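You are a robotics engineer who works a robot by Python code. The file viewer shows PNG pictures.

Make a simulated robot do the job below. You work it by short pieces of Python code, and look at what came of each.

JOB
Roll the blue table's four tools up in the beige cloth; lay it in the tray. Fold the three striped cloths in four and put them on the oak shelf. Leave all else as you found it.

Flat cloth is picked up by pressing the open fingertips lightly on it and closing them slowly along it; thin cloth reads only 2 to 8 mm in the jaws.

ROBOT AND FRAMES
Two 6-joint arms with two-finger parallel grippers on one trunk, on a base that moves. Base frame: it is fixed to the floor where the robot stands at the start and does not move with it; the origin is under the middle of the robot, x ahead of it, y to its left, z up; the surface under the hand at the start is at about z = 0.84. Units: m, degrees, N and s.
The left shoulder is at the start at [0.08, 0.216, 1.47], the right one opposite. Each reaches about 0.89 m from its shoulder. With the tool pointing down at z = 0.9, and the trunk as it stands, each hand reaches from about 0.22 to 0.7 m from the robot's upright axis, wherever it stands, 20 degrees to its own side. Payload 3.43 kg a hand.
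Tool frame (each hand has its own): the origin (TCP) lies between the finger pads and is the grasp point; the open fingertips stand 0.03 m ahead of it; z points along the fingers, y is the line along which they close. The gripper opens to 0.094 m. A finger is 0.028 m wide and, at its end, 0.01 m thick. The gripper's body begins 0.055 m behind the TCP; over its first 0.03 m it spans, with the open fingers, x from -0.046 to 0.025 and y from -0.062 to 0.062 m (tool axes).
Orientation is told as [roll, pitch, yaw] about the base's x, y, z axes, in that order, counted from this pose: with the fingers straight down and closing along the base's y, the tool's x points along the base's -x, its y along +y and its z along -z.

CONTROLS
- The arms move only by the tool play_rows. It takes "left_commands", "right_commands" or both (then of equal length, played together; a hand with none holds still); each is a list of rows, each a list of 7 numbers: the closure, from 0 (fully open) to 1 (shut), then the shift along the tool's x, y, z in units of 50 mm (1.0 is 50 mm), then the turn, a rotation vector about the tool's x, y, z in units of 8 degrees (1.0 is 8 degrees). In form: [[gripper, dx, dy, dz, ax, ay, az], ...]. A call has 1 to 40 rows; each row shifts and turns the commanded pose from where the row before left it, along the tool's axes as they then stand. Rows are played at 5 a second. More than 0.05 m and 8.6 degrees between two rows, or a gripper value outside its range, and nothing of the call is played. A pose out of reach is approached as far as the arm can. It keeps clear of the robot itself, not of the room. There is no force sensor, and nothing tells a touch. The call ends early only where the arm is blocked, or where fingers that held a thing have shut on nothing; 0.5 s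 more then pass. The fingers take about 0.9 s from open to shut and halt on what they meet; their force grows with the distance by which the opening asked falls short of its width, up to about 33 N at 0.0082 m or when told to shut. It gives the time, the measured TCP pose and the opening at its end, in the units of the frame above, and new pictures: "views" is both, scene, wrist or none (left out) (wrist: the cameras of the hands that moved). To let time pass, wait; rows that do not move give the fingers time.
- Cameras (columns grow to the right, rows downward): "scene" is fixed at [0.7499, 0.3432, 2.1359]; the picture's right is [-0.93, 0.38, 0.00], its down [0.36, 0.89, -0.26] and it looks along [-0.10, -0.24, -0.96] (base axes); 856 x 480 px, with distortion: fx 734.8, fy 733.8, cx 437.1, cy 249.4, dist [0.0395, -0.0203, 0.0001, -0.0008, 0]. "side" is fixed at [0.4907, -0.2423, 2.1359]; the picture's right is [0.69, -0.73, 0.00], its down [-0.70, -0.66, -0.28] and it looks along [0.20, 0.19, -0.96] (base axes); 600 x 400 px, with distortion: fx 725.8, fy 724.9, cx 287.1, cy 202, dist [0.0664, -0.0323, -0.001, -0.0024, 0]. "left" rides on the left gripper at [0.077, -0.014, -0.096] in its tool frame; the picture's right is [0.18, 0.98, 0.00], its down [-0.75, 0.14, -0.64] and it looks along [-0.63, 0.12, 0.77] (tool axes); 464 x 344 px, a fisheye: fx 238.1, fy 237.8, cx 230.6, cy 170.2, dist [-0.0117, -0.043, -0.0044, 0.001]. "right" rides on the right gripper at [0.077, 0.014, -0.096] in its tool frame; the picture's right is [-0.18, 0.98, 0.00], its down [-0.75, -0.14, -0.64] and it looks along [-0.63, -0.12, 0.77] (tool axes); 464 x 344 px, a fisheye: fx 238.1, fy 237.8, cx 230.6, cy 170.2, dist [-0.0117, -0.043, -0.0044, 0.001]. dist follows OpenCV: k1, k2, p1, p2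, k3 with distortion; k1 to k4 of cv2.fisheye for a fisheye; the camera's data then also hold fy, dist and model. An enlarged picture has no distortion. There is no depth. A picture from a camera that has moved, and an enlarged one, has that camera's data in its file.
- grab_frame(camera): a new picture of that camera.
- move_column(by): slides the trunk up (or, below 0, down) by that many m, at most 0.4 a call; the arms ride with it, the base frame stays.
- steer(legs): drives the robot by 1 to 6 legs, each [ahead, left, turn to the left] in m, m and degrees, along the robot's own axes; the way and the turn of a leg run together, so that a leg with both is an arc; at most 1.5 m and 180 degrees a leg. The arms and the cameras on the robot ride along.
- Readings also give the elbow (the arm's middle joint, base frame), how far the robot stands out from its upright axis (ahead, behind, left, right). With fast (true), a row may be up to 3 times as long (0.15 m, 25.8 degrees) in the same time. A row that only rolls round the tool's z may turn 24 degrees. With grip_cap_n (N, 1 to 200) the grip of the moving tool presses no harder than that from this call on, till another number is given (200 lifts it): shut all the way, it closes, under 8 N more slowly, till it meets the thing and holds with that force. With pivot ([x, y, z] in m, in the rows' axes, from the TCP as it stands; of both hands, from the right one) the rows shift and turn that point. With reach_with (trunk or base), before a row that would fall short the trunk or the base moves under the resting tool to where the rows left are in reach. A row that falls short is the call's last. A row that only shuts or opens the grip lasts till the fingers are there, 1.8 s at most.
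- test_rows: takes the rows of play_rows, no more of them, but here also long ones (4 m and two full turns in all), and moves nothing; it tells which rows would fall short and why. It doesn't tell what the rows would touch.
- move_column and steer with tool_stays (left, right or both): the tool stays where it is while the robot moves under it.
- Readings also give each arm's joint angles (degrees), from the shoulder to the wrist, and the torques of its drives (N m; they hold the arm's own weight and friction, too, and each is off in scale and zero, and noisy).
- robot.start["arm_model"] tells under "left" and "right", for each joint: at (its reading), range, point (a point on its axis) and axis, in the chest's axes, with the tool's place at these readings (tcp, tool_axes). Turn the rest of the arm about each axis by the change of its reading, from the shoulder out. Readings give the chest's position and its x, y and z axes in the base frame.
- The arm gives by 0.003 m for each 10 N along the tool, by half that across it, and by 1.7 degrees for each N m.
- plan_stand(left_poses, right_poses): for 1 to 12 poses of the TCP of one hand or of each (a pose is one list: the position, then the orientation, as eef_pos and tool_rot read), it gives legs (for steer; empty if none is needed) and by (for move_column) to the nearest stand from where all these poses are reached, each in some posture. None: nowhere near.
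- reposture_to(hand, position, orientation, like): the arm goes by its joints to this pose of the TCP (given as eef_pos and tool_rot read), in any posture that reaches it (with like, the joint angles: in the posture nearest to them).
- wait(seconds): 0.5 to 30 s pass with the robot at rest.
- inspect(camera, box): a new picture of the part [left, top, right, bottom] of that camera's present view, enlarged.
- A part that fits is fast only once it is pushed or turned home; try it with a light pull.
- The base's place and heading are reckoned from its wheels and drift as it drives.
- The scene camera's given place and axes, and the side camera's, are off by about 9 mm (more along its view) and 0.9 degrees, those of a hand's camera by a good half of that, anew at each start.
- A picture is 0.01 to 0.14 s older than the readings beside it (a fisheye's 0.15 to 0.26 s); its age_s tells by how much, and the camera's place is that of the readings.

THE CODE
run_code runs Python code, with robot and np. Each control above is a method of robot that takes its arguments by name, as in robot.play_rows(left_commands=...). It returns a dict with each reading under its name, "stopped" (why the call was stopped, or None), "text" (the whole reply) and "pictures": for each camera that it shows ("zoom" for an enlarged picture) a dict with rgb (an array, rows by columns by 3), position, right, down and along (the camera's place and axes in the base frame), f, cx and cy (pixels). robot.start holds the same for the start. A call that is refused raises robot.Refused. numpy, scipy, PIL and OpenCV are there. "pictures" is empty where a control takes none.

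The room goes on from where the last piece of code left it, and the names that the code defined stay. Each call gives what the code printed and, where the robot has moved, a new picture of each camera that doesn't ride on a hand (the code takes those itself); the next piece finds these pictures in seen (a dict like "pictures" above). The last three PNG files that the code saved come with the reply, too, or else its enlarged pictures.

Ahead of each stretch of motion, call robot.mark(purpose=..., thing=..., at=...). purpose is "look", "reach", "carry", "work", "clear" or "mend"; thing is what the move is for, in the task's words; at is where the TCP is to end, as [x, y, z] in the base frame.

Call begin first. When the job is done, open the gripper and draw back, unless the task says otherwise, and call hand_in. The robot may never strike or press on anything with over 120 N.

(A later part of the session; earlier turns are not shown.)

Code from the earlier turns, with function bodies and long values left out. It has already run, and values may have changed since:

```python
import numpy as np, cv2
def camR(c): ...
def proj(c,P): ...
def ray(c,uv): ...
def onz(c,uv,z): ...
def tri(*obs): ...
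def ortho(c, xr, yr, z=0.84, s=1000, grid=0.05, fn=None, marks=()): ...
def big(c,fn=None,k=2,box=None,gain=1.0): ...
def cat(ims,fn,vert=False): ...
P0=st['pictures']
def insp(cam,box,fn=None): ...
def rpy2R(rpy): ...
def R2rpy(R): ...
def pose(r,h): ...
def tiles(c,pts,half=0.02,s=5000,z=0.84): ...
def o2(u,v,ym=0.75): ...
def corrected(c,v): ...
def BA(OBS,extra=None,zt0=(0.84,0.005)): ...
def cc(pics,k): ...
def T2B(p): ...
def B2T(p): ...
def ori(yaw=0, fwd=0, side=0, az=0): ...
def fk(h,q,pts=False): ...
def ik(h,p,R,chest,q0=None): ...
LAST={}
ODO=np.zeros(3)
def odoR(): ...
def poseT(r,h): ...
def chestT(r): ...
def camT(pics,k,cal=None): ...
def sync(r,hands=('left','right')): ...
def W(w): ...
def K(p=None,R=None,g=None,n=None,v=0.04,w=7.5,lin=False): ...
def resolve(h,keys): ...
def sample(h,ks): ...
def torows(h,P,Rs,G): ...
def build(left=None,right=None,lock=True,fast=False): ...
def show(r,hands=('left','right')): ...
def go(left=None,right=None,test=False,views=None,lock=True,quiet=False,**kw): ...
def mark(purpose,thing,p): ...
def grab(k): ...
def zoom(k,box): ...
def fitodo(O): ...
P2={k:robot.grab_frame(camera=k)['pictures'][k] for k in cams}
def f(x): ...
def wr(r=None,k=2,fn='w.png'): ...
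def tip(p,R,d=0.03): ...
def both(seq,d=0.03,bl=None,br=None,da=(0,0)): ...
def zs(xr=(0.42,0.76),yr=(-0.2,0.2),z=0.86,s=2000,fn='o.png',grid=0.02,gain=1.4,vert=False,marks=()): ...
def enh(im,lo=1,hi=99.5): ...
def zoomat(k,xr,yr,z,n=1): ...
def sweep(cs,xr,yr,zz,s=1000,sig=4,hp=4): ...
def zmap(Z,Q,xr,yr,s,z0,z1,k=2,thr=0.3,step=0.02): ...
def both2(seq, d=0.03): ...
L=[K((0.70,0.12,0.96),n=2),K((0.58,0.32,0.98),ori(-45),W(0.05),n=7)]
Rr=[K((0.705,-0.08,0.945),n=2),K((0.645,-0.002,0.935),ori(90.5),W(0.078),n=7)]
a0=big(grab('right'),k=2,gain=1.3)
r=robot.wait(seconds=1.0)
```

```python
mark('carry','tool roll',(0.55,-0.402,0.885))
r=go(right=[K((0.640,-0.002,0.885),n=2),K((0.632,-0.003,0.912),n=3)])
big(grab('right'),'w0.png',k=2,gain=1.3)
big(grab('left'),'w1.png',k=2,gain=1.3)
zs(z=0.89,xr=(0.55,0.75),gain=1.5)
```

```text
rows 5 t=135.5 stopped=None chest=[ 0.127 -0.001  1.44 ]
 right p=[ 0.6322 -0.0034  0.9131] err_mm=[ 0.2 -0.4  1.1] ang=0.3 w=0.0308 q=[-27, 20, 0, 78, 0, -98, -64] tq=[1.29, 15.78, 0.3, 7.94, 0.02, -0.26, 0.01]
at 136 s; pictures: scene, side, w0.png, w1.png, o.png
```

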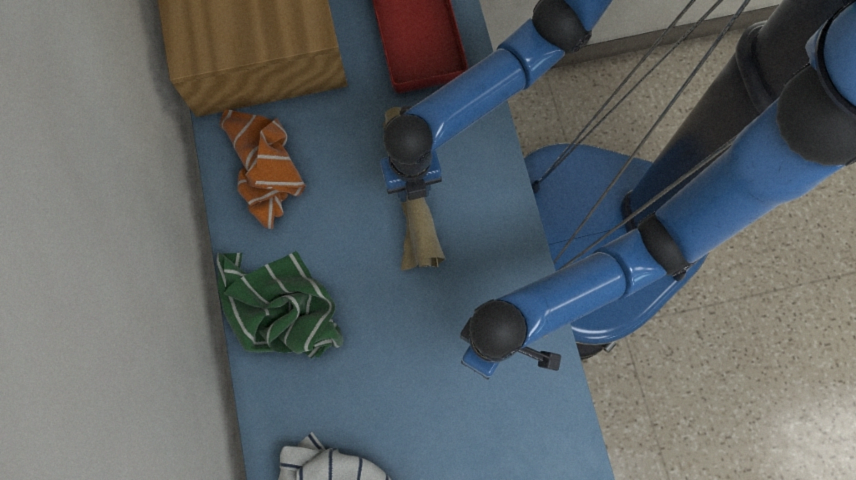

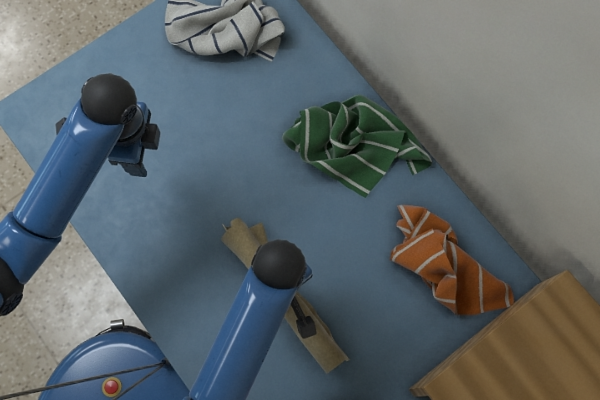

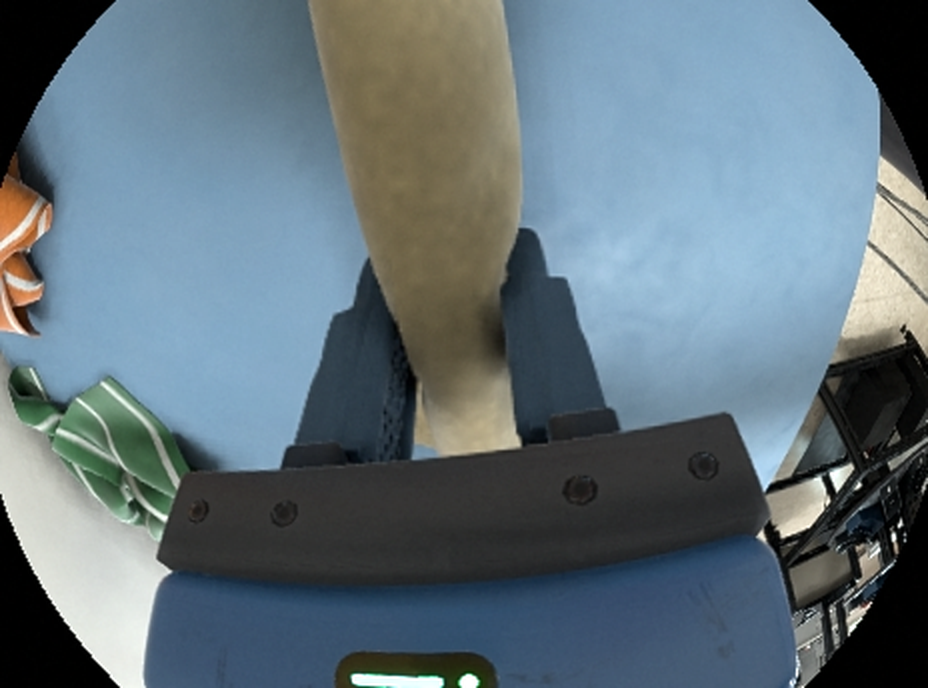

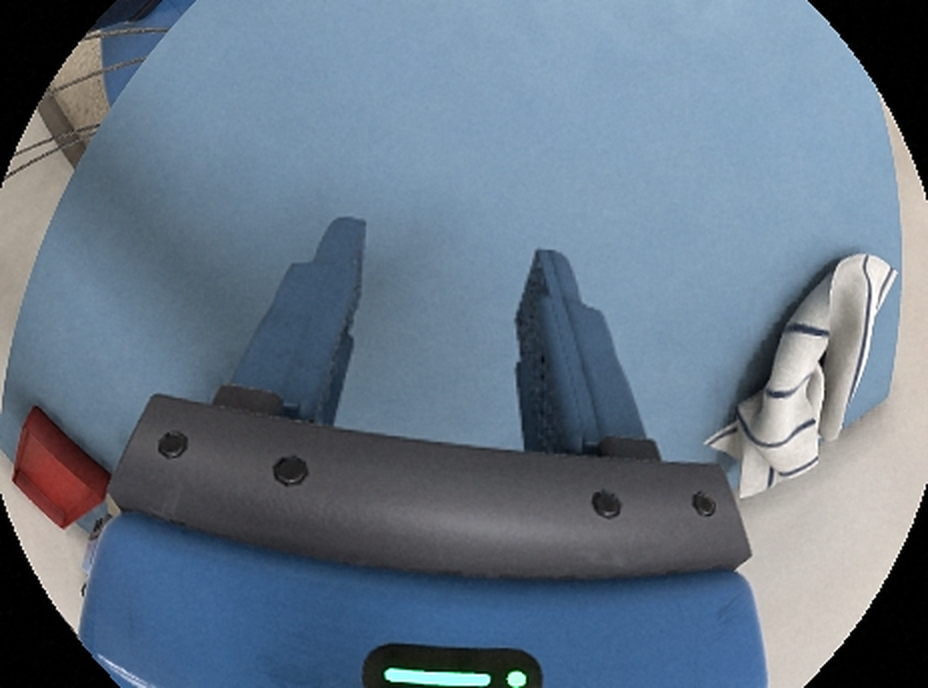

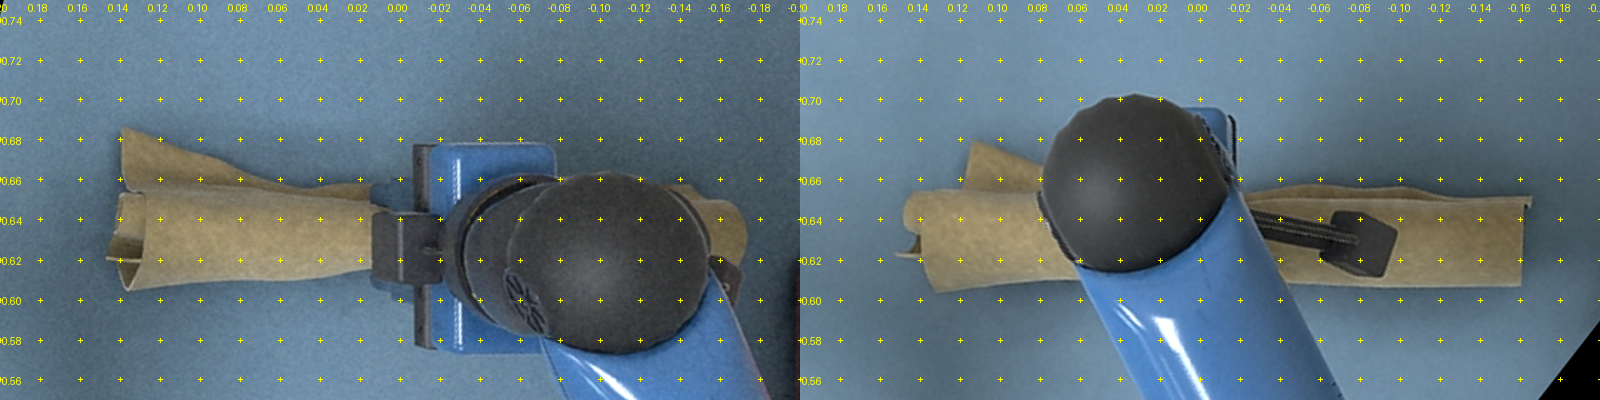

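```python
odo_keep=ODO.copy(); c2=camT(P2,'right'); ODO[:]=0; c0=camT(P0,'right'); ODO[:]=odo_keep
sc=zoomat('scene',(0.44,0.66),(-0.5,-0.2),(0.84,0.88))
ims=[enh(ortho(c,(0.43,0.66),(-0.66,-0.19),z=0.873,s=2500,grid=0.01*2)) for c in (c2,c0,sc)]
cat(ims,'o1.png',vert=True)
big(P2['right'],'w.png',k=6,box=(0,0,180,200),gain=1.6)
```

```text
at 136 s; pictures: o1.png, w.png
```

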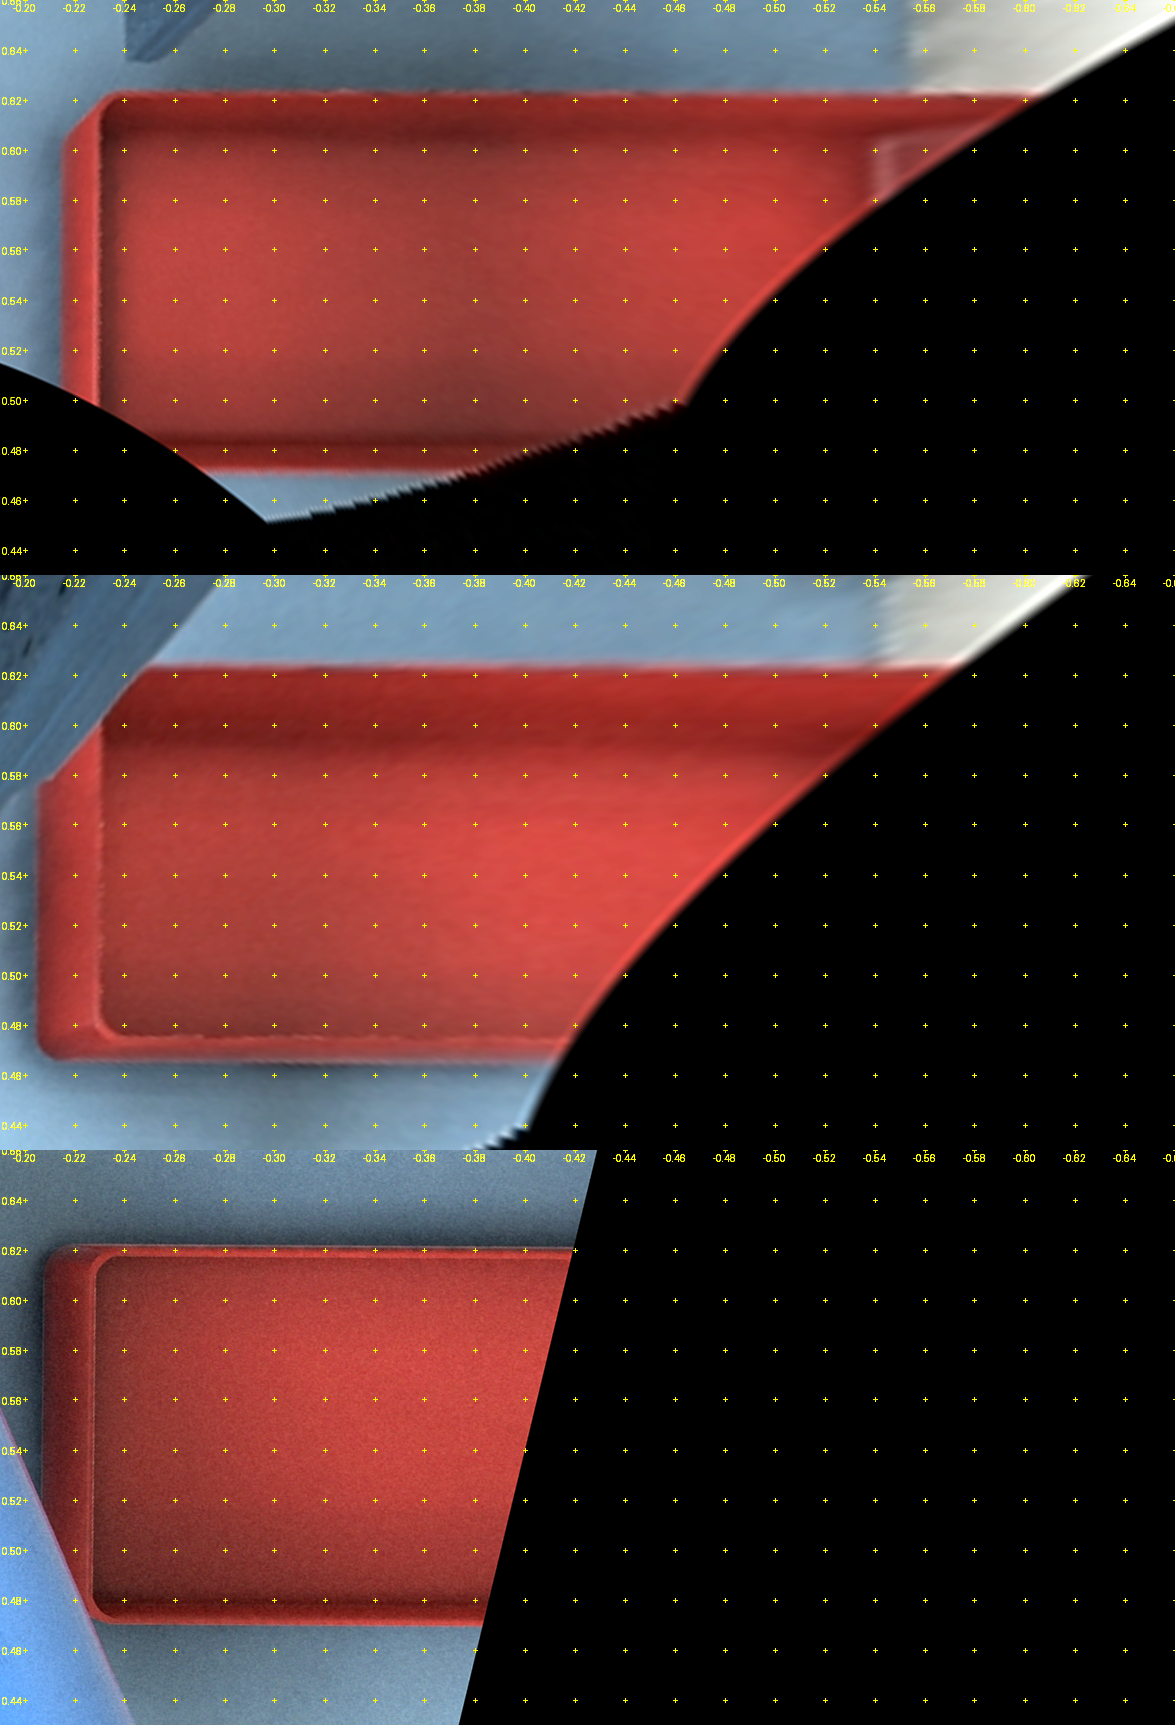

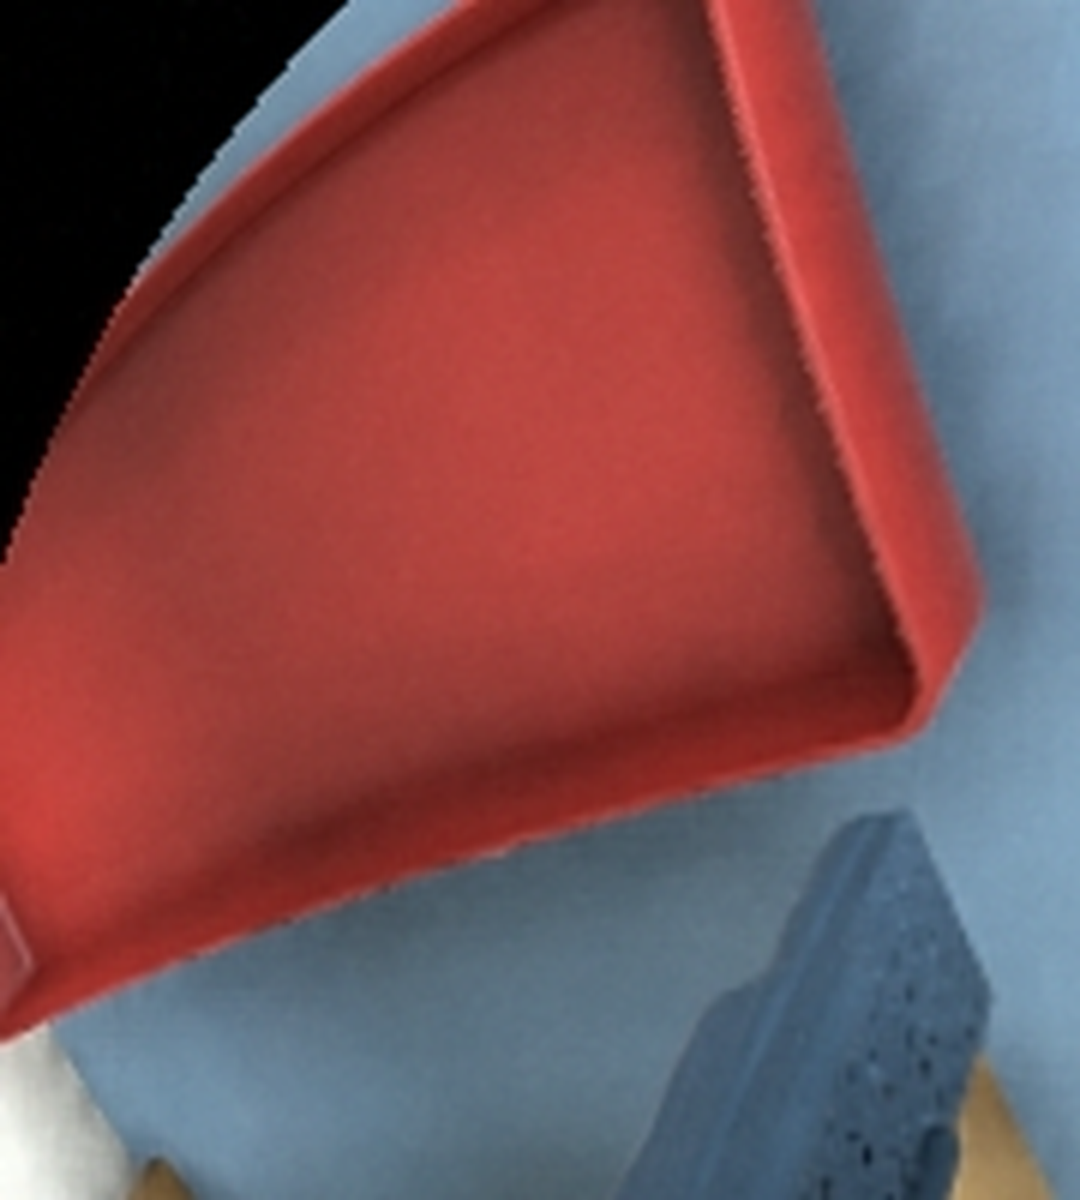

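```python
mark('carry','tool roll',(0.555,-0.41,0.885))
keys=[K((0.605,-0.015,0.945),ori(90.3,3),n=3),K((0.545,-0.12,0.965),ori(90,7),n=5),K((0.515,-0.30,0.965),ori(90,7),n=6),K((0.510,-0.408,0.950),ori(90,6),n=5)]
k2=[K((0.522,-0.41,0.925),ori(90,3),n=2),K((0.556,-0.41,0.897),ori(90,-6),n=4),K((0.559,-0.41,0.882),ori(90,-10),n=2)]
go(right=keys+k2,test=True)
r=go(right=keys)
big(grab('right'),'w0.png',k=2,gain=1.3)
enh(zoom('scene',(360,0,500,110))['rgb']).save('z1.png')
```

```text
rows 27
every row is in reach
rows 19 t=140.1 stopped=None chest=[ 0.127 -0.001  1.44 ]
 right p=[ 0.5107 -0.4092  0.9495] err_mm=[ 0.7 -1.2 -0.5] ang=0.3 w=0.0308 q=[34, -1, 0, 111, 4, -106, -123] tq=[1.15, 9.59, 0.34, 8.0, 0.03, -0.13, 0.01]
at 140 s; pictures: scene, side, w0.png, z1.png
```

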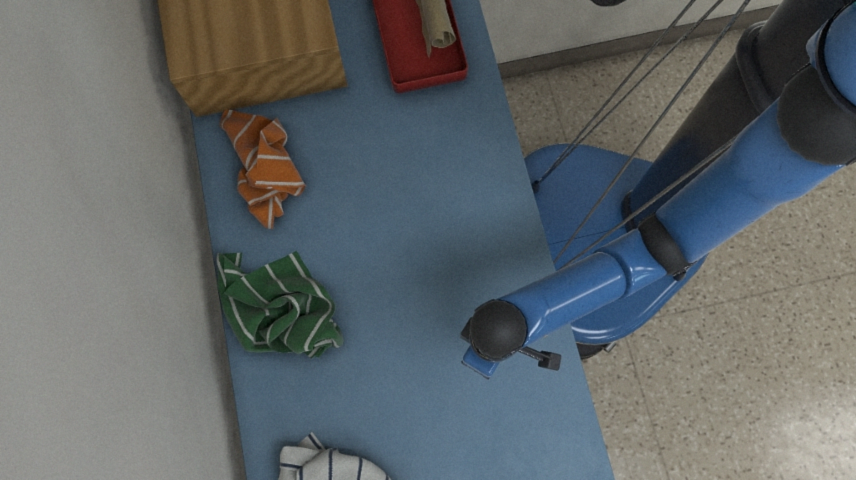

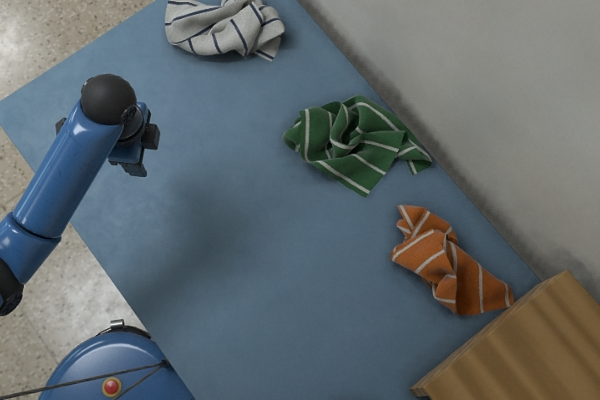

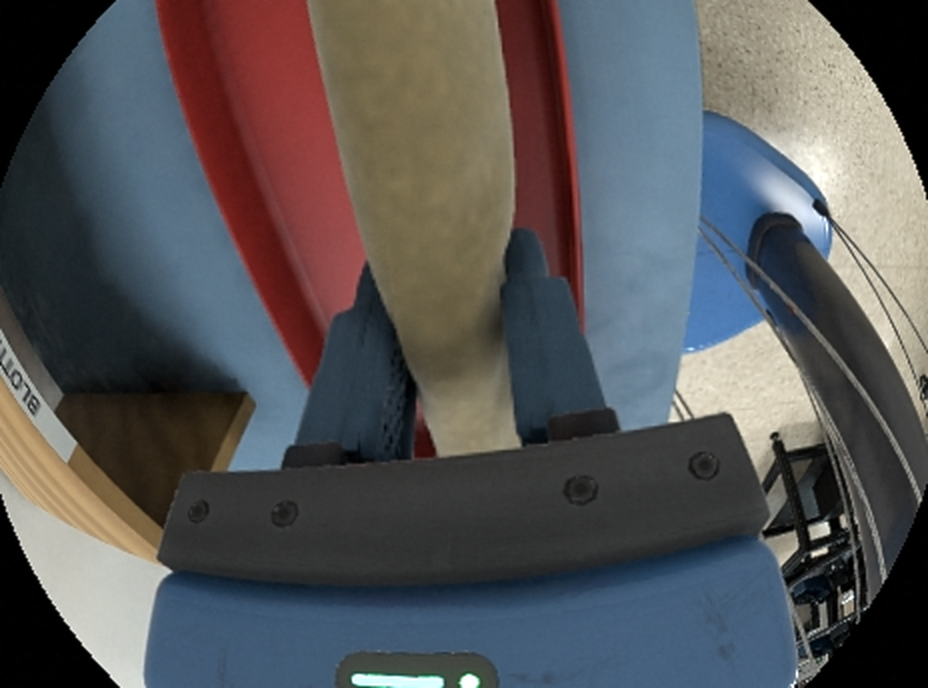

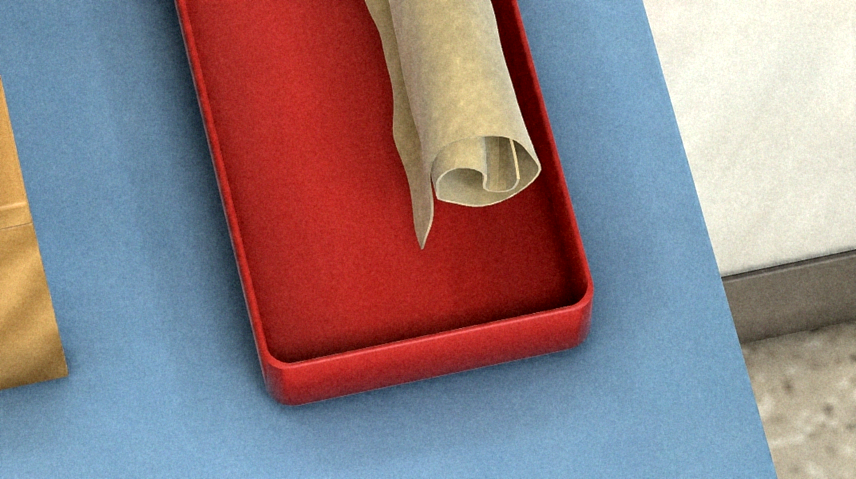

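```python
k2=[K((0.510,-0.41,0.932),ori(90,4),n=2),K((0.535,-0.41,0.912),ori(90,-1),n=3),K((0.560,-0.41,0.893),ori(90,-6),n=3)]
r=go(right=k2)
z1=enh(zoom('scene',(360,0,500,110))['rgb'])
big(grab('right'),'w0.png',k=2,gain=1.3); z1.save('z1.png')
```

```text
rows 8 t=142.4 stopped=None chest=[ 0.127 -0.002  1.44 ]
 right p=[ 0.5599 -0.4108  0.8931] err_mm=[-0.1 -0.8  0.1] ang=0.3 w=0.0308 q=[28, 10, 0, 88, -3, -103, -118] tq=[1.77, 12.4, 0.37, 8.21, -0.06, -0.32, -0.05]
at 143 s; pictures: scene, side, w0.png, z1.png
```

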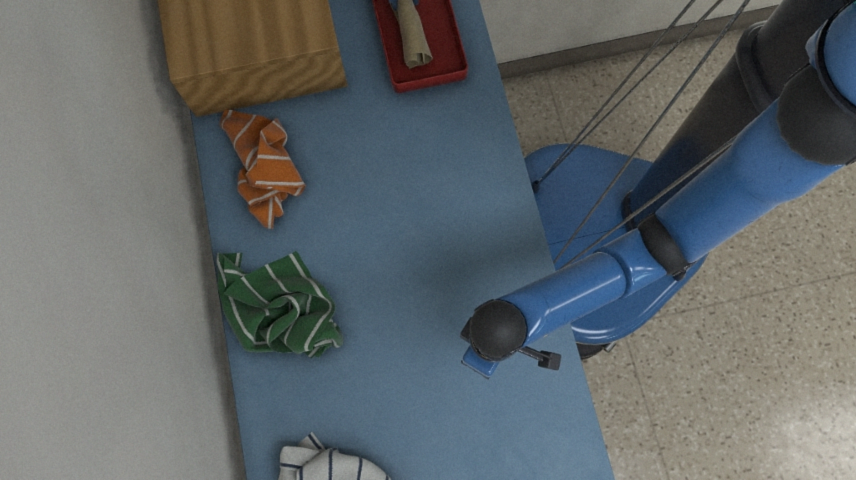

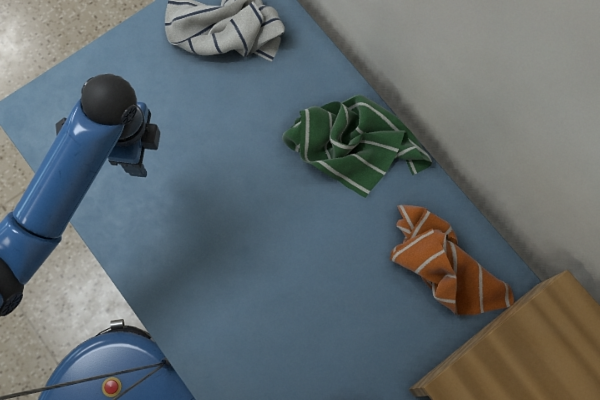

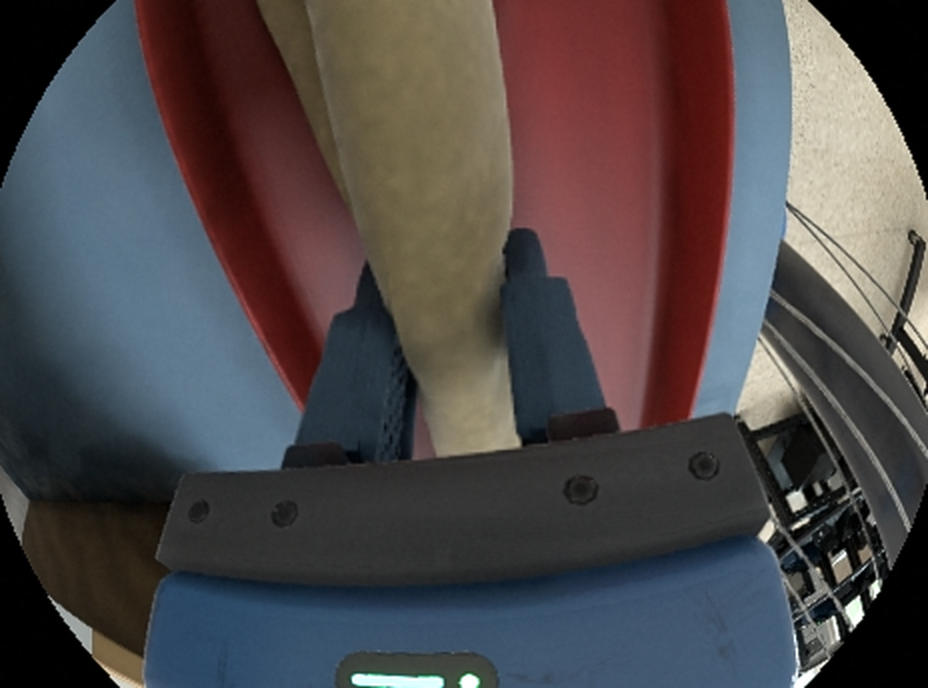

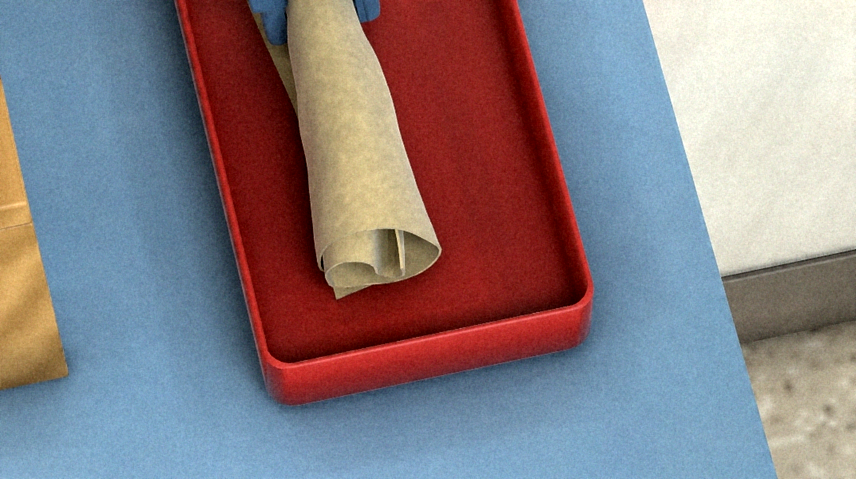

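```python
r=go(right=[K((0.567,-0.41,0.885),ori(90,-11),n=2),K((0.568,-0.41,0.882),ori(90,-13),n=1)])
a0=big(grab('right'),k=2,gain=1.3)
mark('clear','tool roll',(0.56,-0.39,0.96))
r=go(right=[K(g=W(0.036),n=1),K((0.567,-0.41,0.883),g=W(0.062),n=4)],grip_cap_n=25)
a1=big(grab('right'),k=2,gain=1.3)
cat([a0,a1],'w0.png'); enh(zoom('scene',(360,0,500,110))['rgb']).save('z1.png')
```

```text
rows 3 t=147.2 stopped=None chest=[ 0.125 -0.001  1.44 ]
 right p=[ 0.5683 -0.4111  0.8848] err_mm=[ 0.3 -1.1  2.8] ang=0.1 w=0.0308 q=[26, 16, 0, 78, -6, -105, -117] tq=[0.99, 11.33, 0.43, 6.15, -0.01, 0.06, 0.02]
rows 5 t=149.0 stopped=None chest=[ 0.126 -0.001  1.44 ]
 right p=[ 0.5676 -0.4106  0.8827] err_mm=[ 0.6 -0.6 -0.3] ang=0.1 w=0.0620 q=[26, 16, 0, 78, -6, -105, -116] tq=[1.64, 12.77, 0.29, 6.56, -0.16, -0.43, -0.03]
at 149 s; pictures: scene, side, w0.png, z1.png
```

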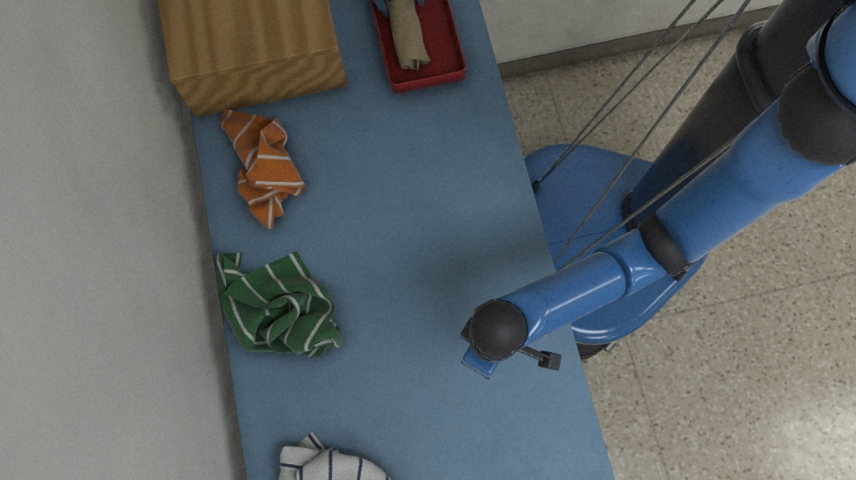

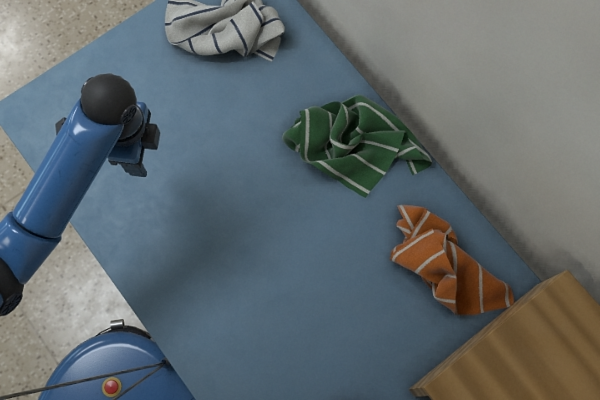

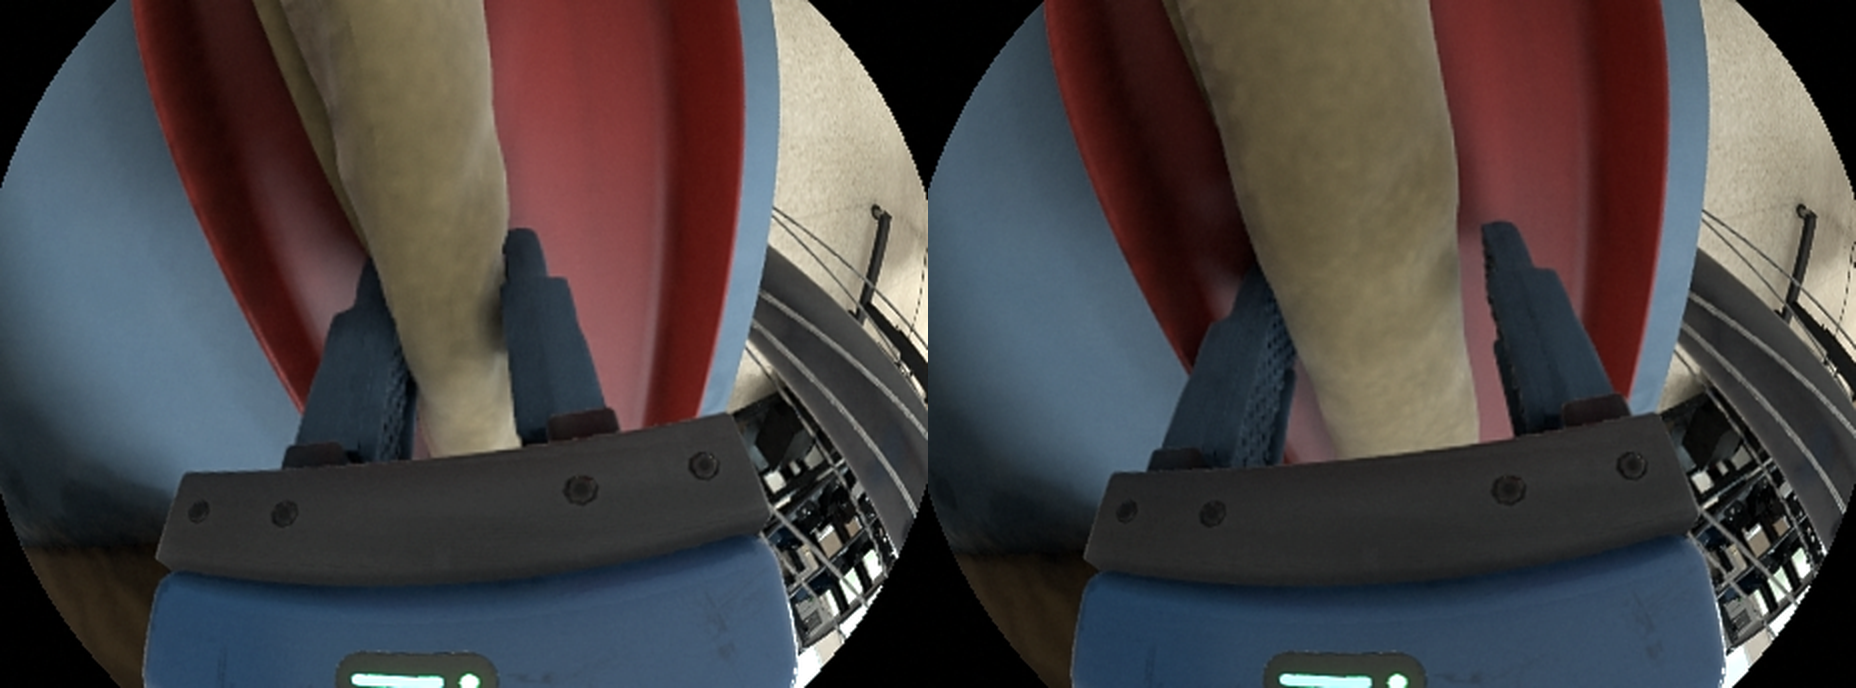

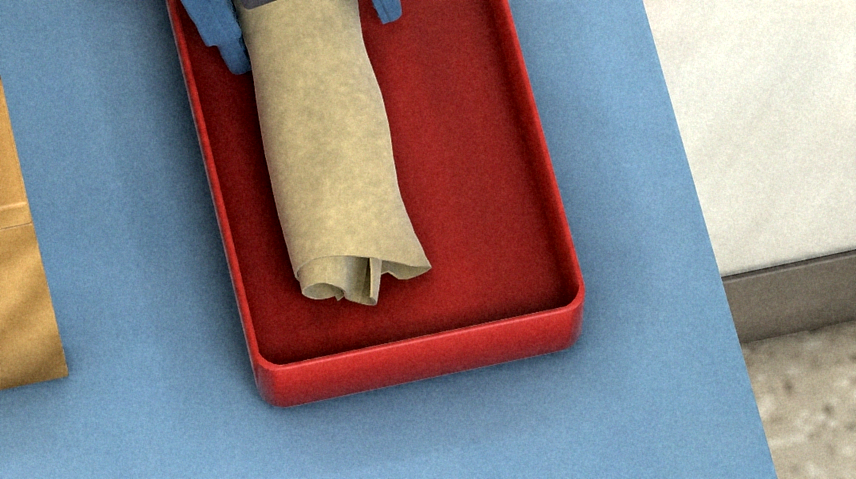

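```python
keys=[K((0.5735,-0.41,0.908),ori(90,-11),n=3),K((0.575,-0.405,0.945),ori(88,-3),n=2),K((0.58,-0.36,0.985),ori(70,6),n=3)]
go(right=keys,test=True)
r=go(right=keys)
c=grab('right'); big(c,'w0.png',k=2,gain=1.3); enh(zoom('scene',(360,0,500,110))['rgb']).save('z1.png')
enh(ortho(c,(0.44,0.66),(-0.62,-0.2),z=0.865,s=3000,grid=0.02)).save('o1.png')
```

```text
rows 8
every row is in reach
rows 8 t=151.2 stopped=None chest=[ 0.126 -0.001  1.44 ]
 right p=[ 0.5797 -0.3605  0.9855] err_mm=[-0.3 -0.5  0.5] ang=0.2 w=0.0620 q=[22, 6, 0, 109, 2, -110, -91] tq=[1.62, 10.27, 0.35, 7.06, 0.13, -0.17, -0.07]
at 151 s; pictures: scene, side, w0.png, z1.png, o1.png
```

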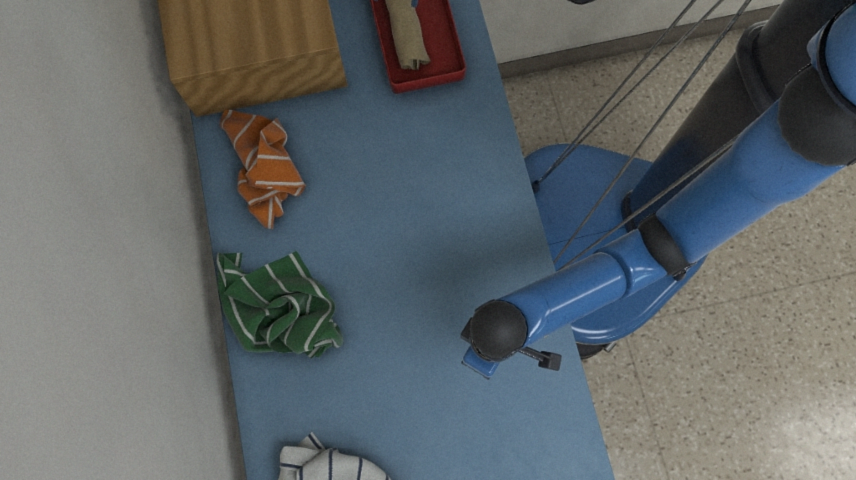

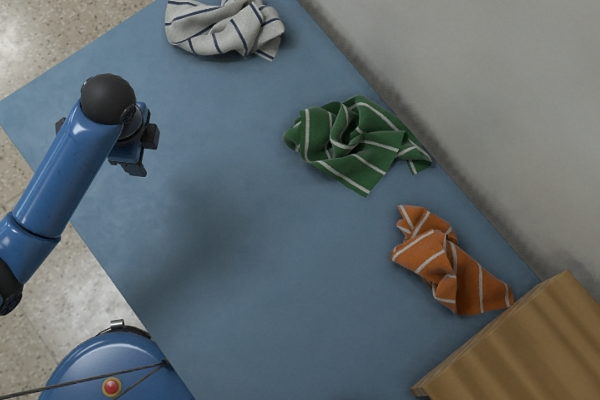

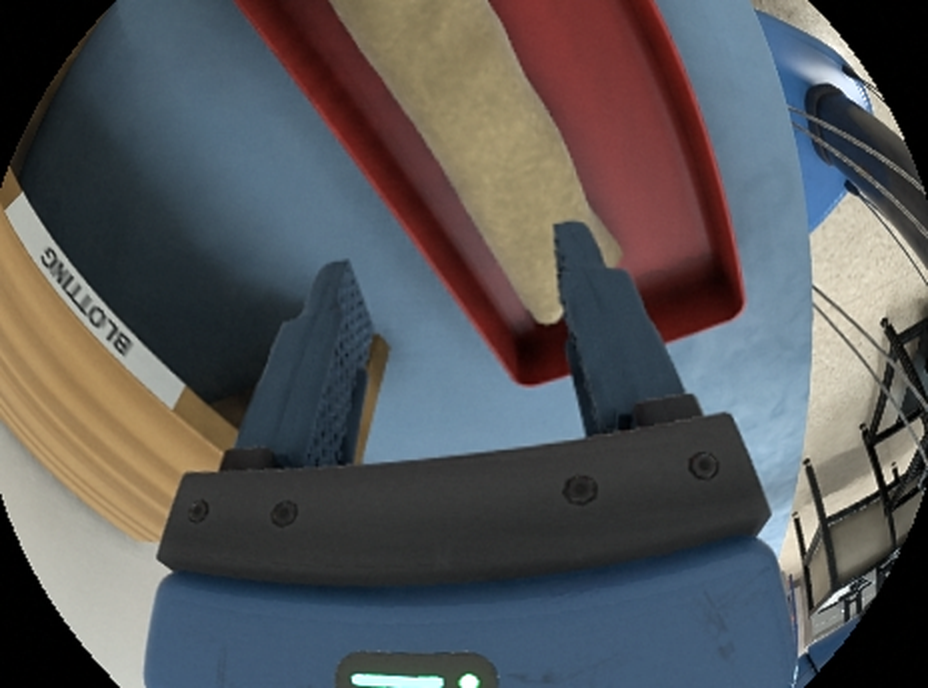

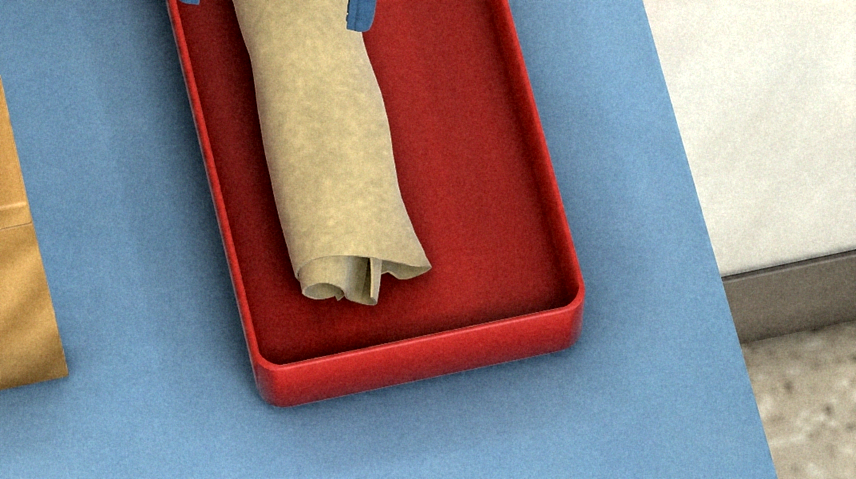

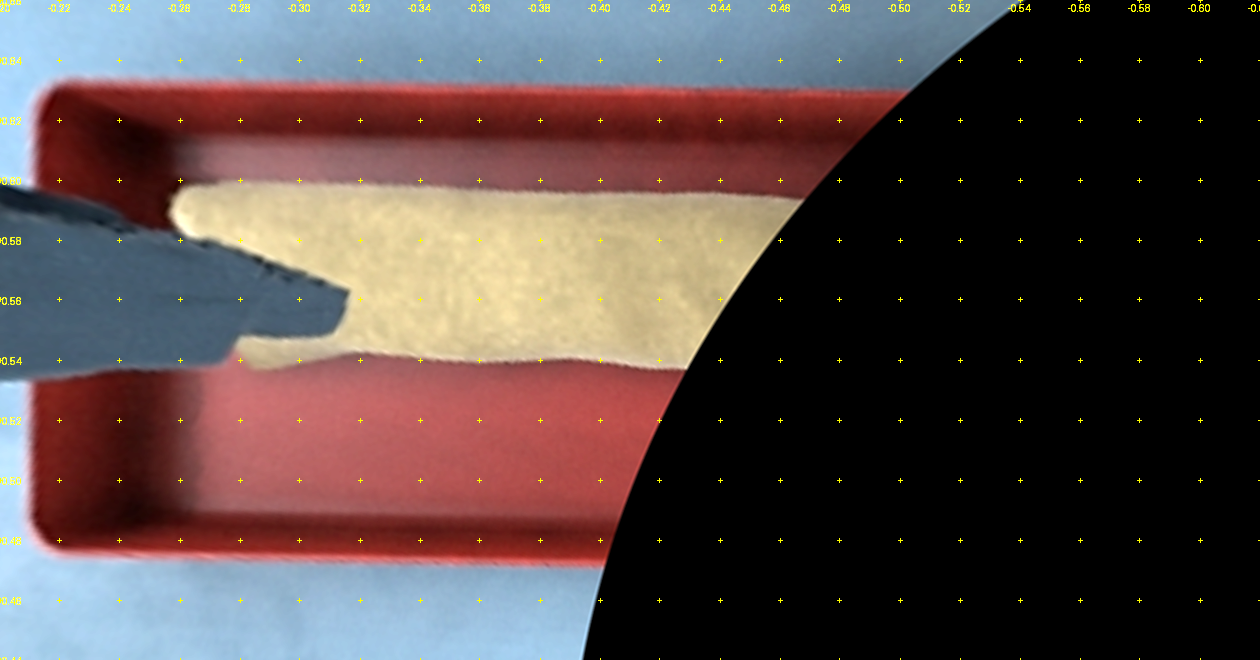

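```python
def study(xr,yr,zc=0.855,zz=np.arange(0.83,0.91,0.0015),s=4000,pre='',gain=1.7,n=2):
    cs=[zoomat(k,xr,yr,(0.84,0.89),n=n) for k in ('scene','side')]
    ims=[]
    for c in cs:
        c2=dict(c); c2['rgb']=(255*np.clip(c['rgb']/255*gain,0,1)**0.8).astype(np.uint8); ims.append(ortho(c2,xr,yr,z=zc,s=s,grid=0.02))
    cat(ims,pre+'o1.png',vert=(xr[1]-xr[0])<(yr[1]-yr[0])*0.8)
    Z,Q,tex=sweep(cs,xr,yr,zz,sig=2.5)
    zmap(Z+0.004,Q,xr,yr,1000,0.835,0.90,k=int(s/1000),step=0.01 if s>=3500 else 0.02).save(pre+'zm.png')
    return cs,Z+0.004,Q
csO,ZO,QO=study((0.81,0.98),(-0.29,0.02))
```

```text
at 151 s; pictures: o1.png, zm.png
```

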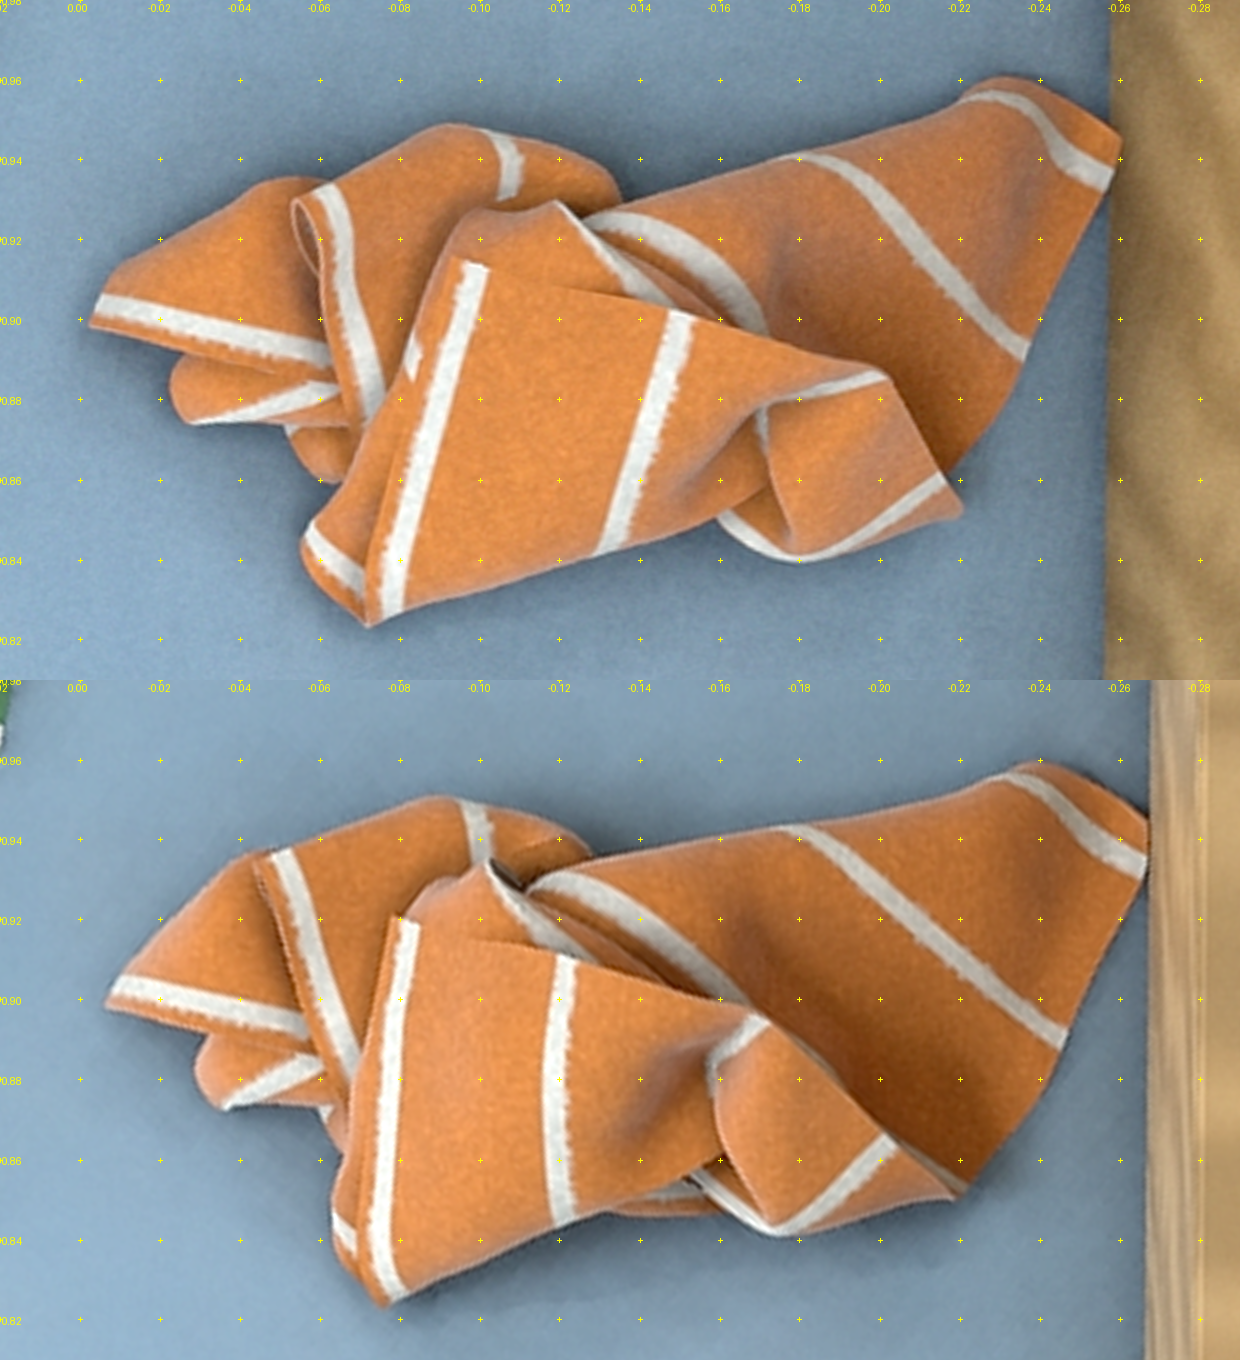

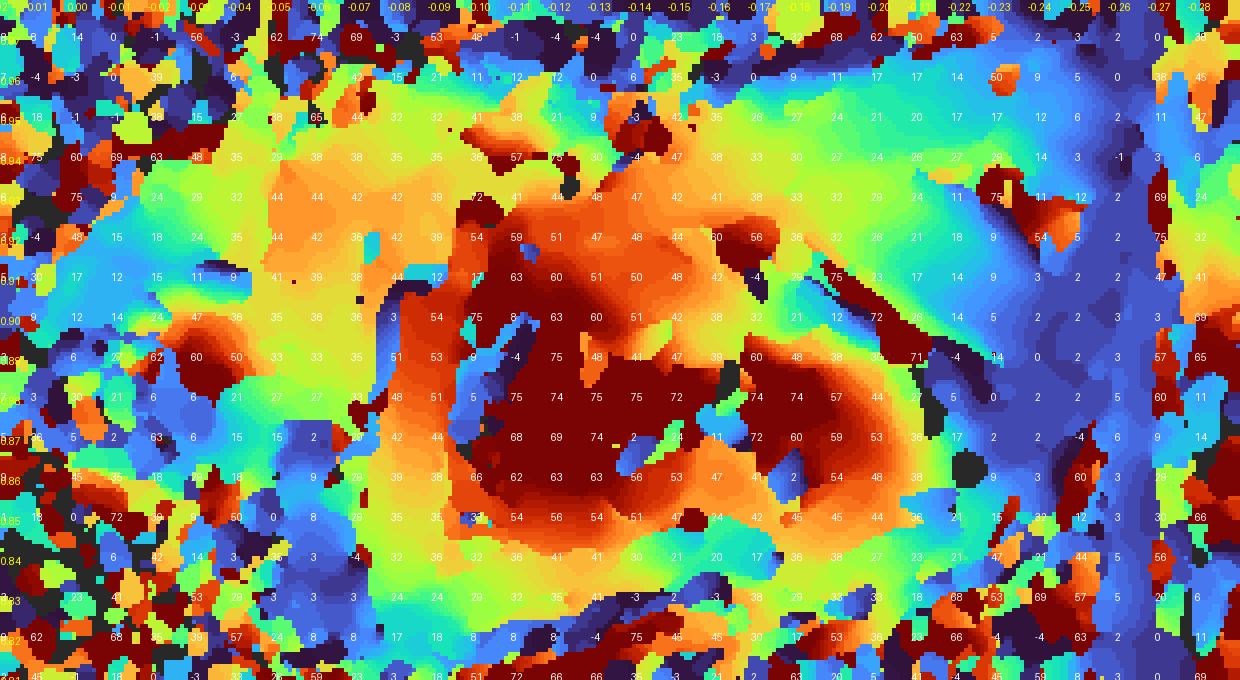

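```python
csG,ZG,QG=study((0.80,1.03),(0.0,0.27),s=3500,gain=2.2)
```

```text
at 151 s; pictures: o1.png, zm.png
```

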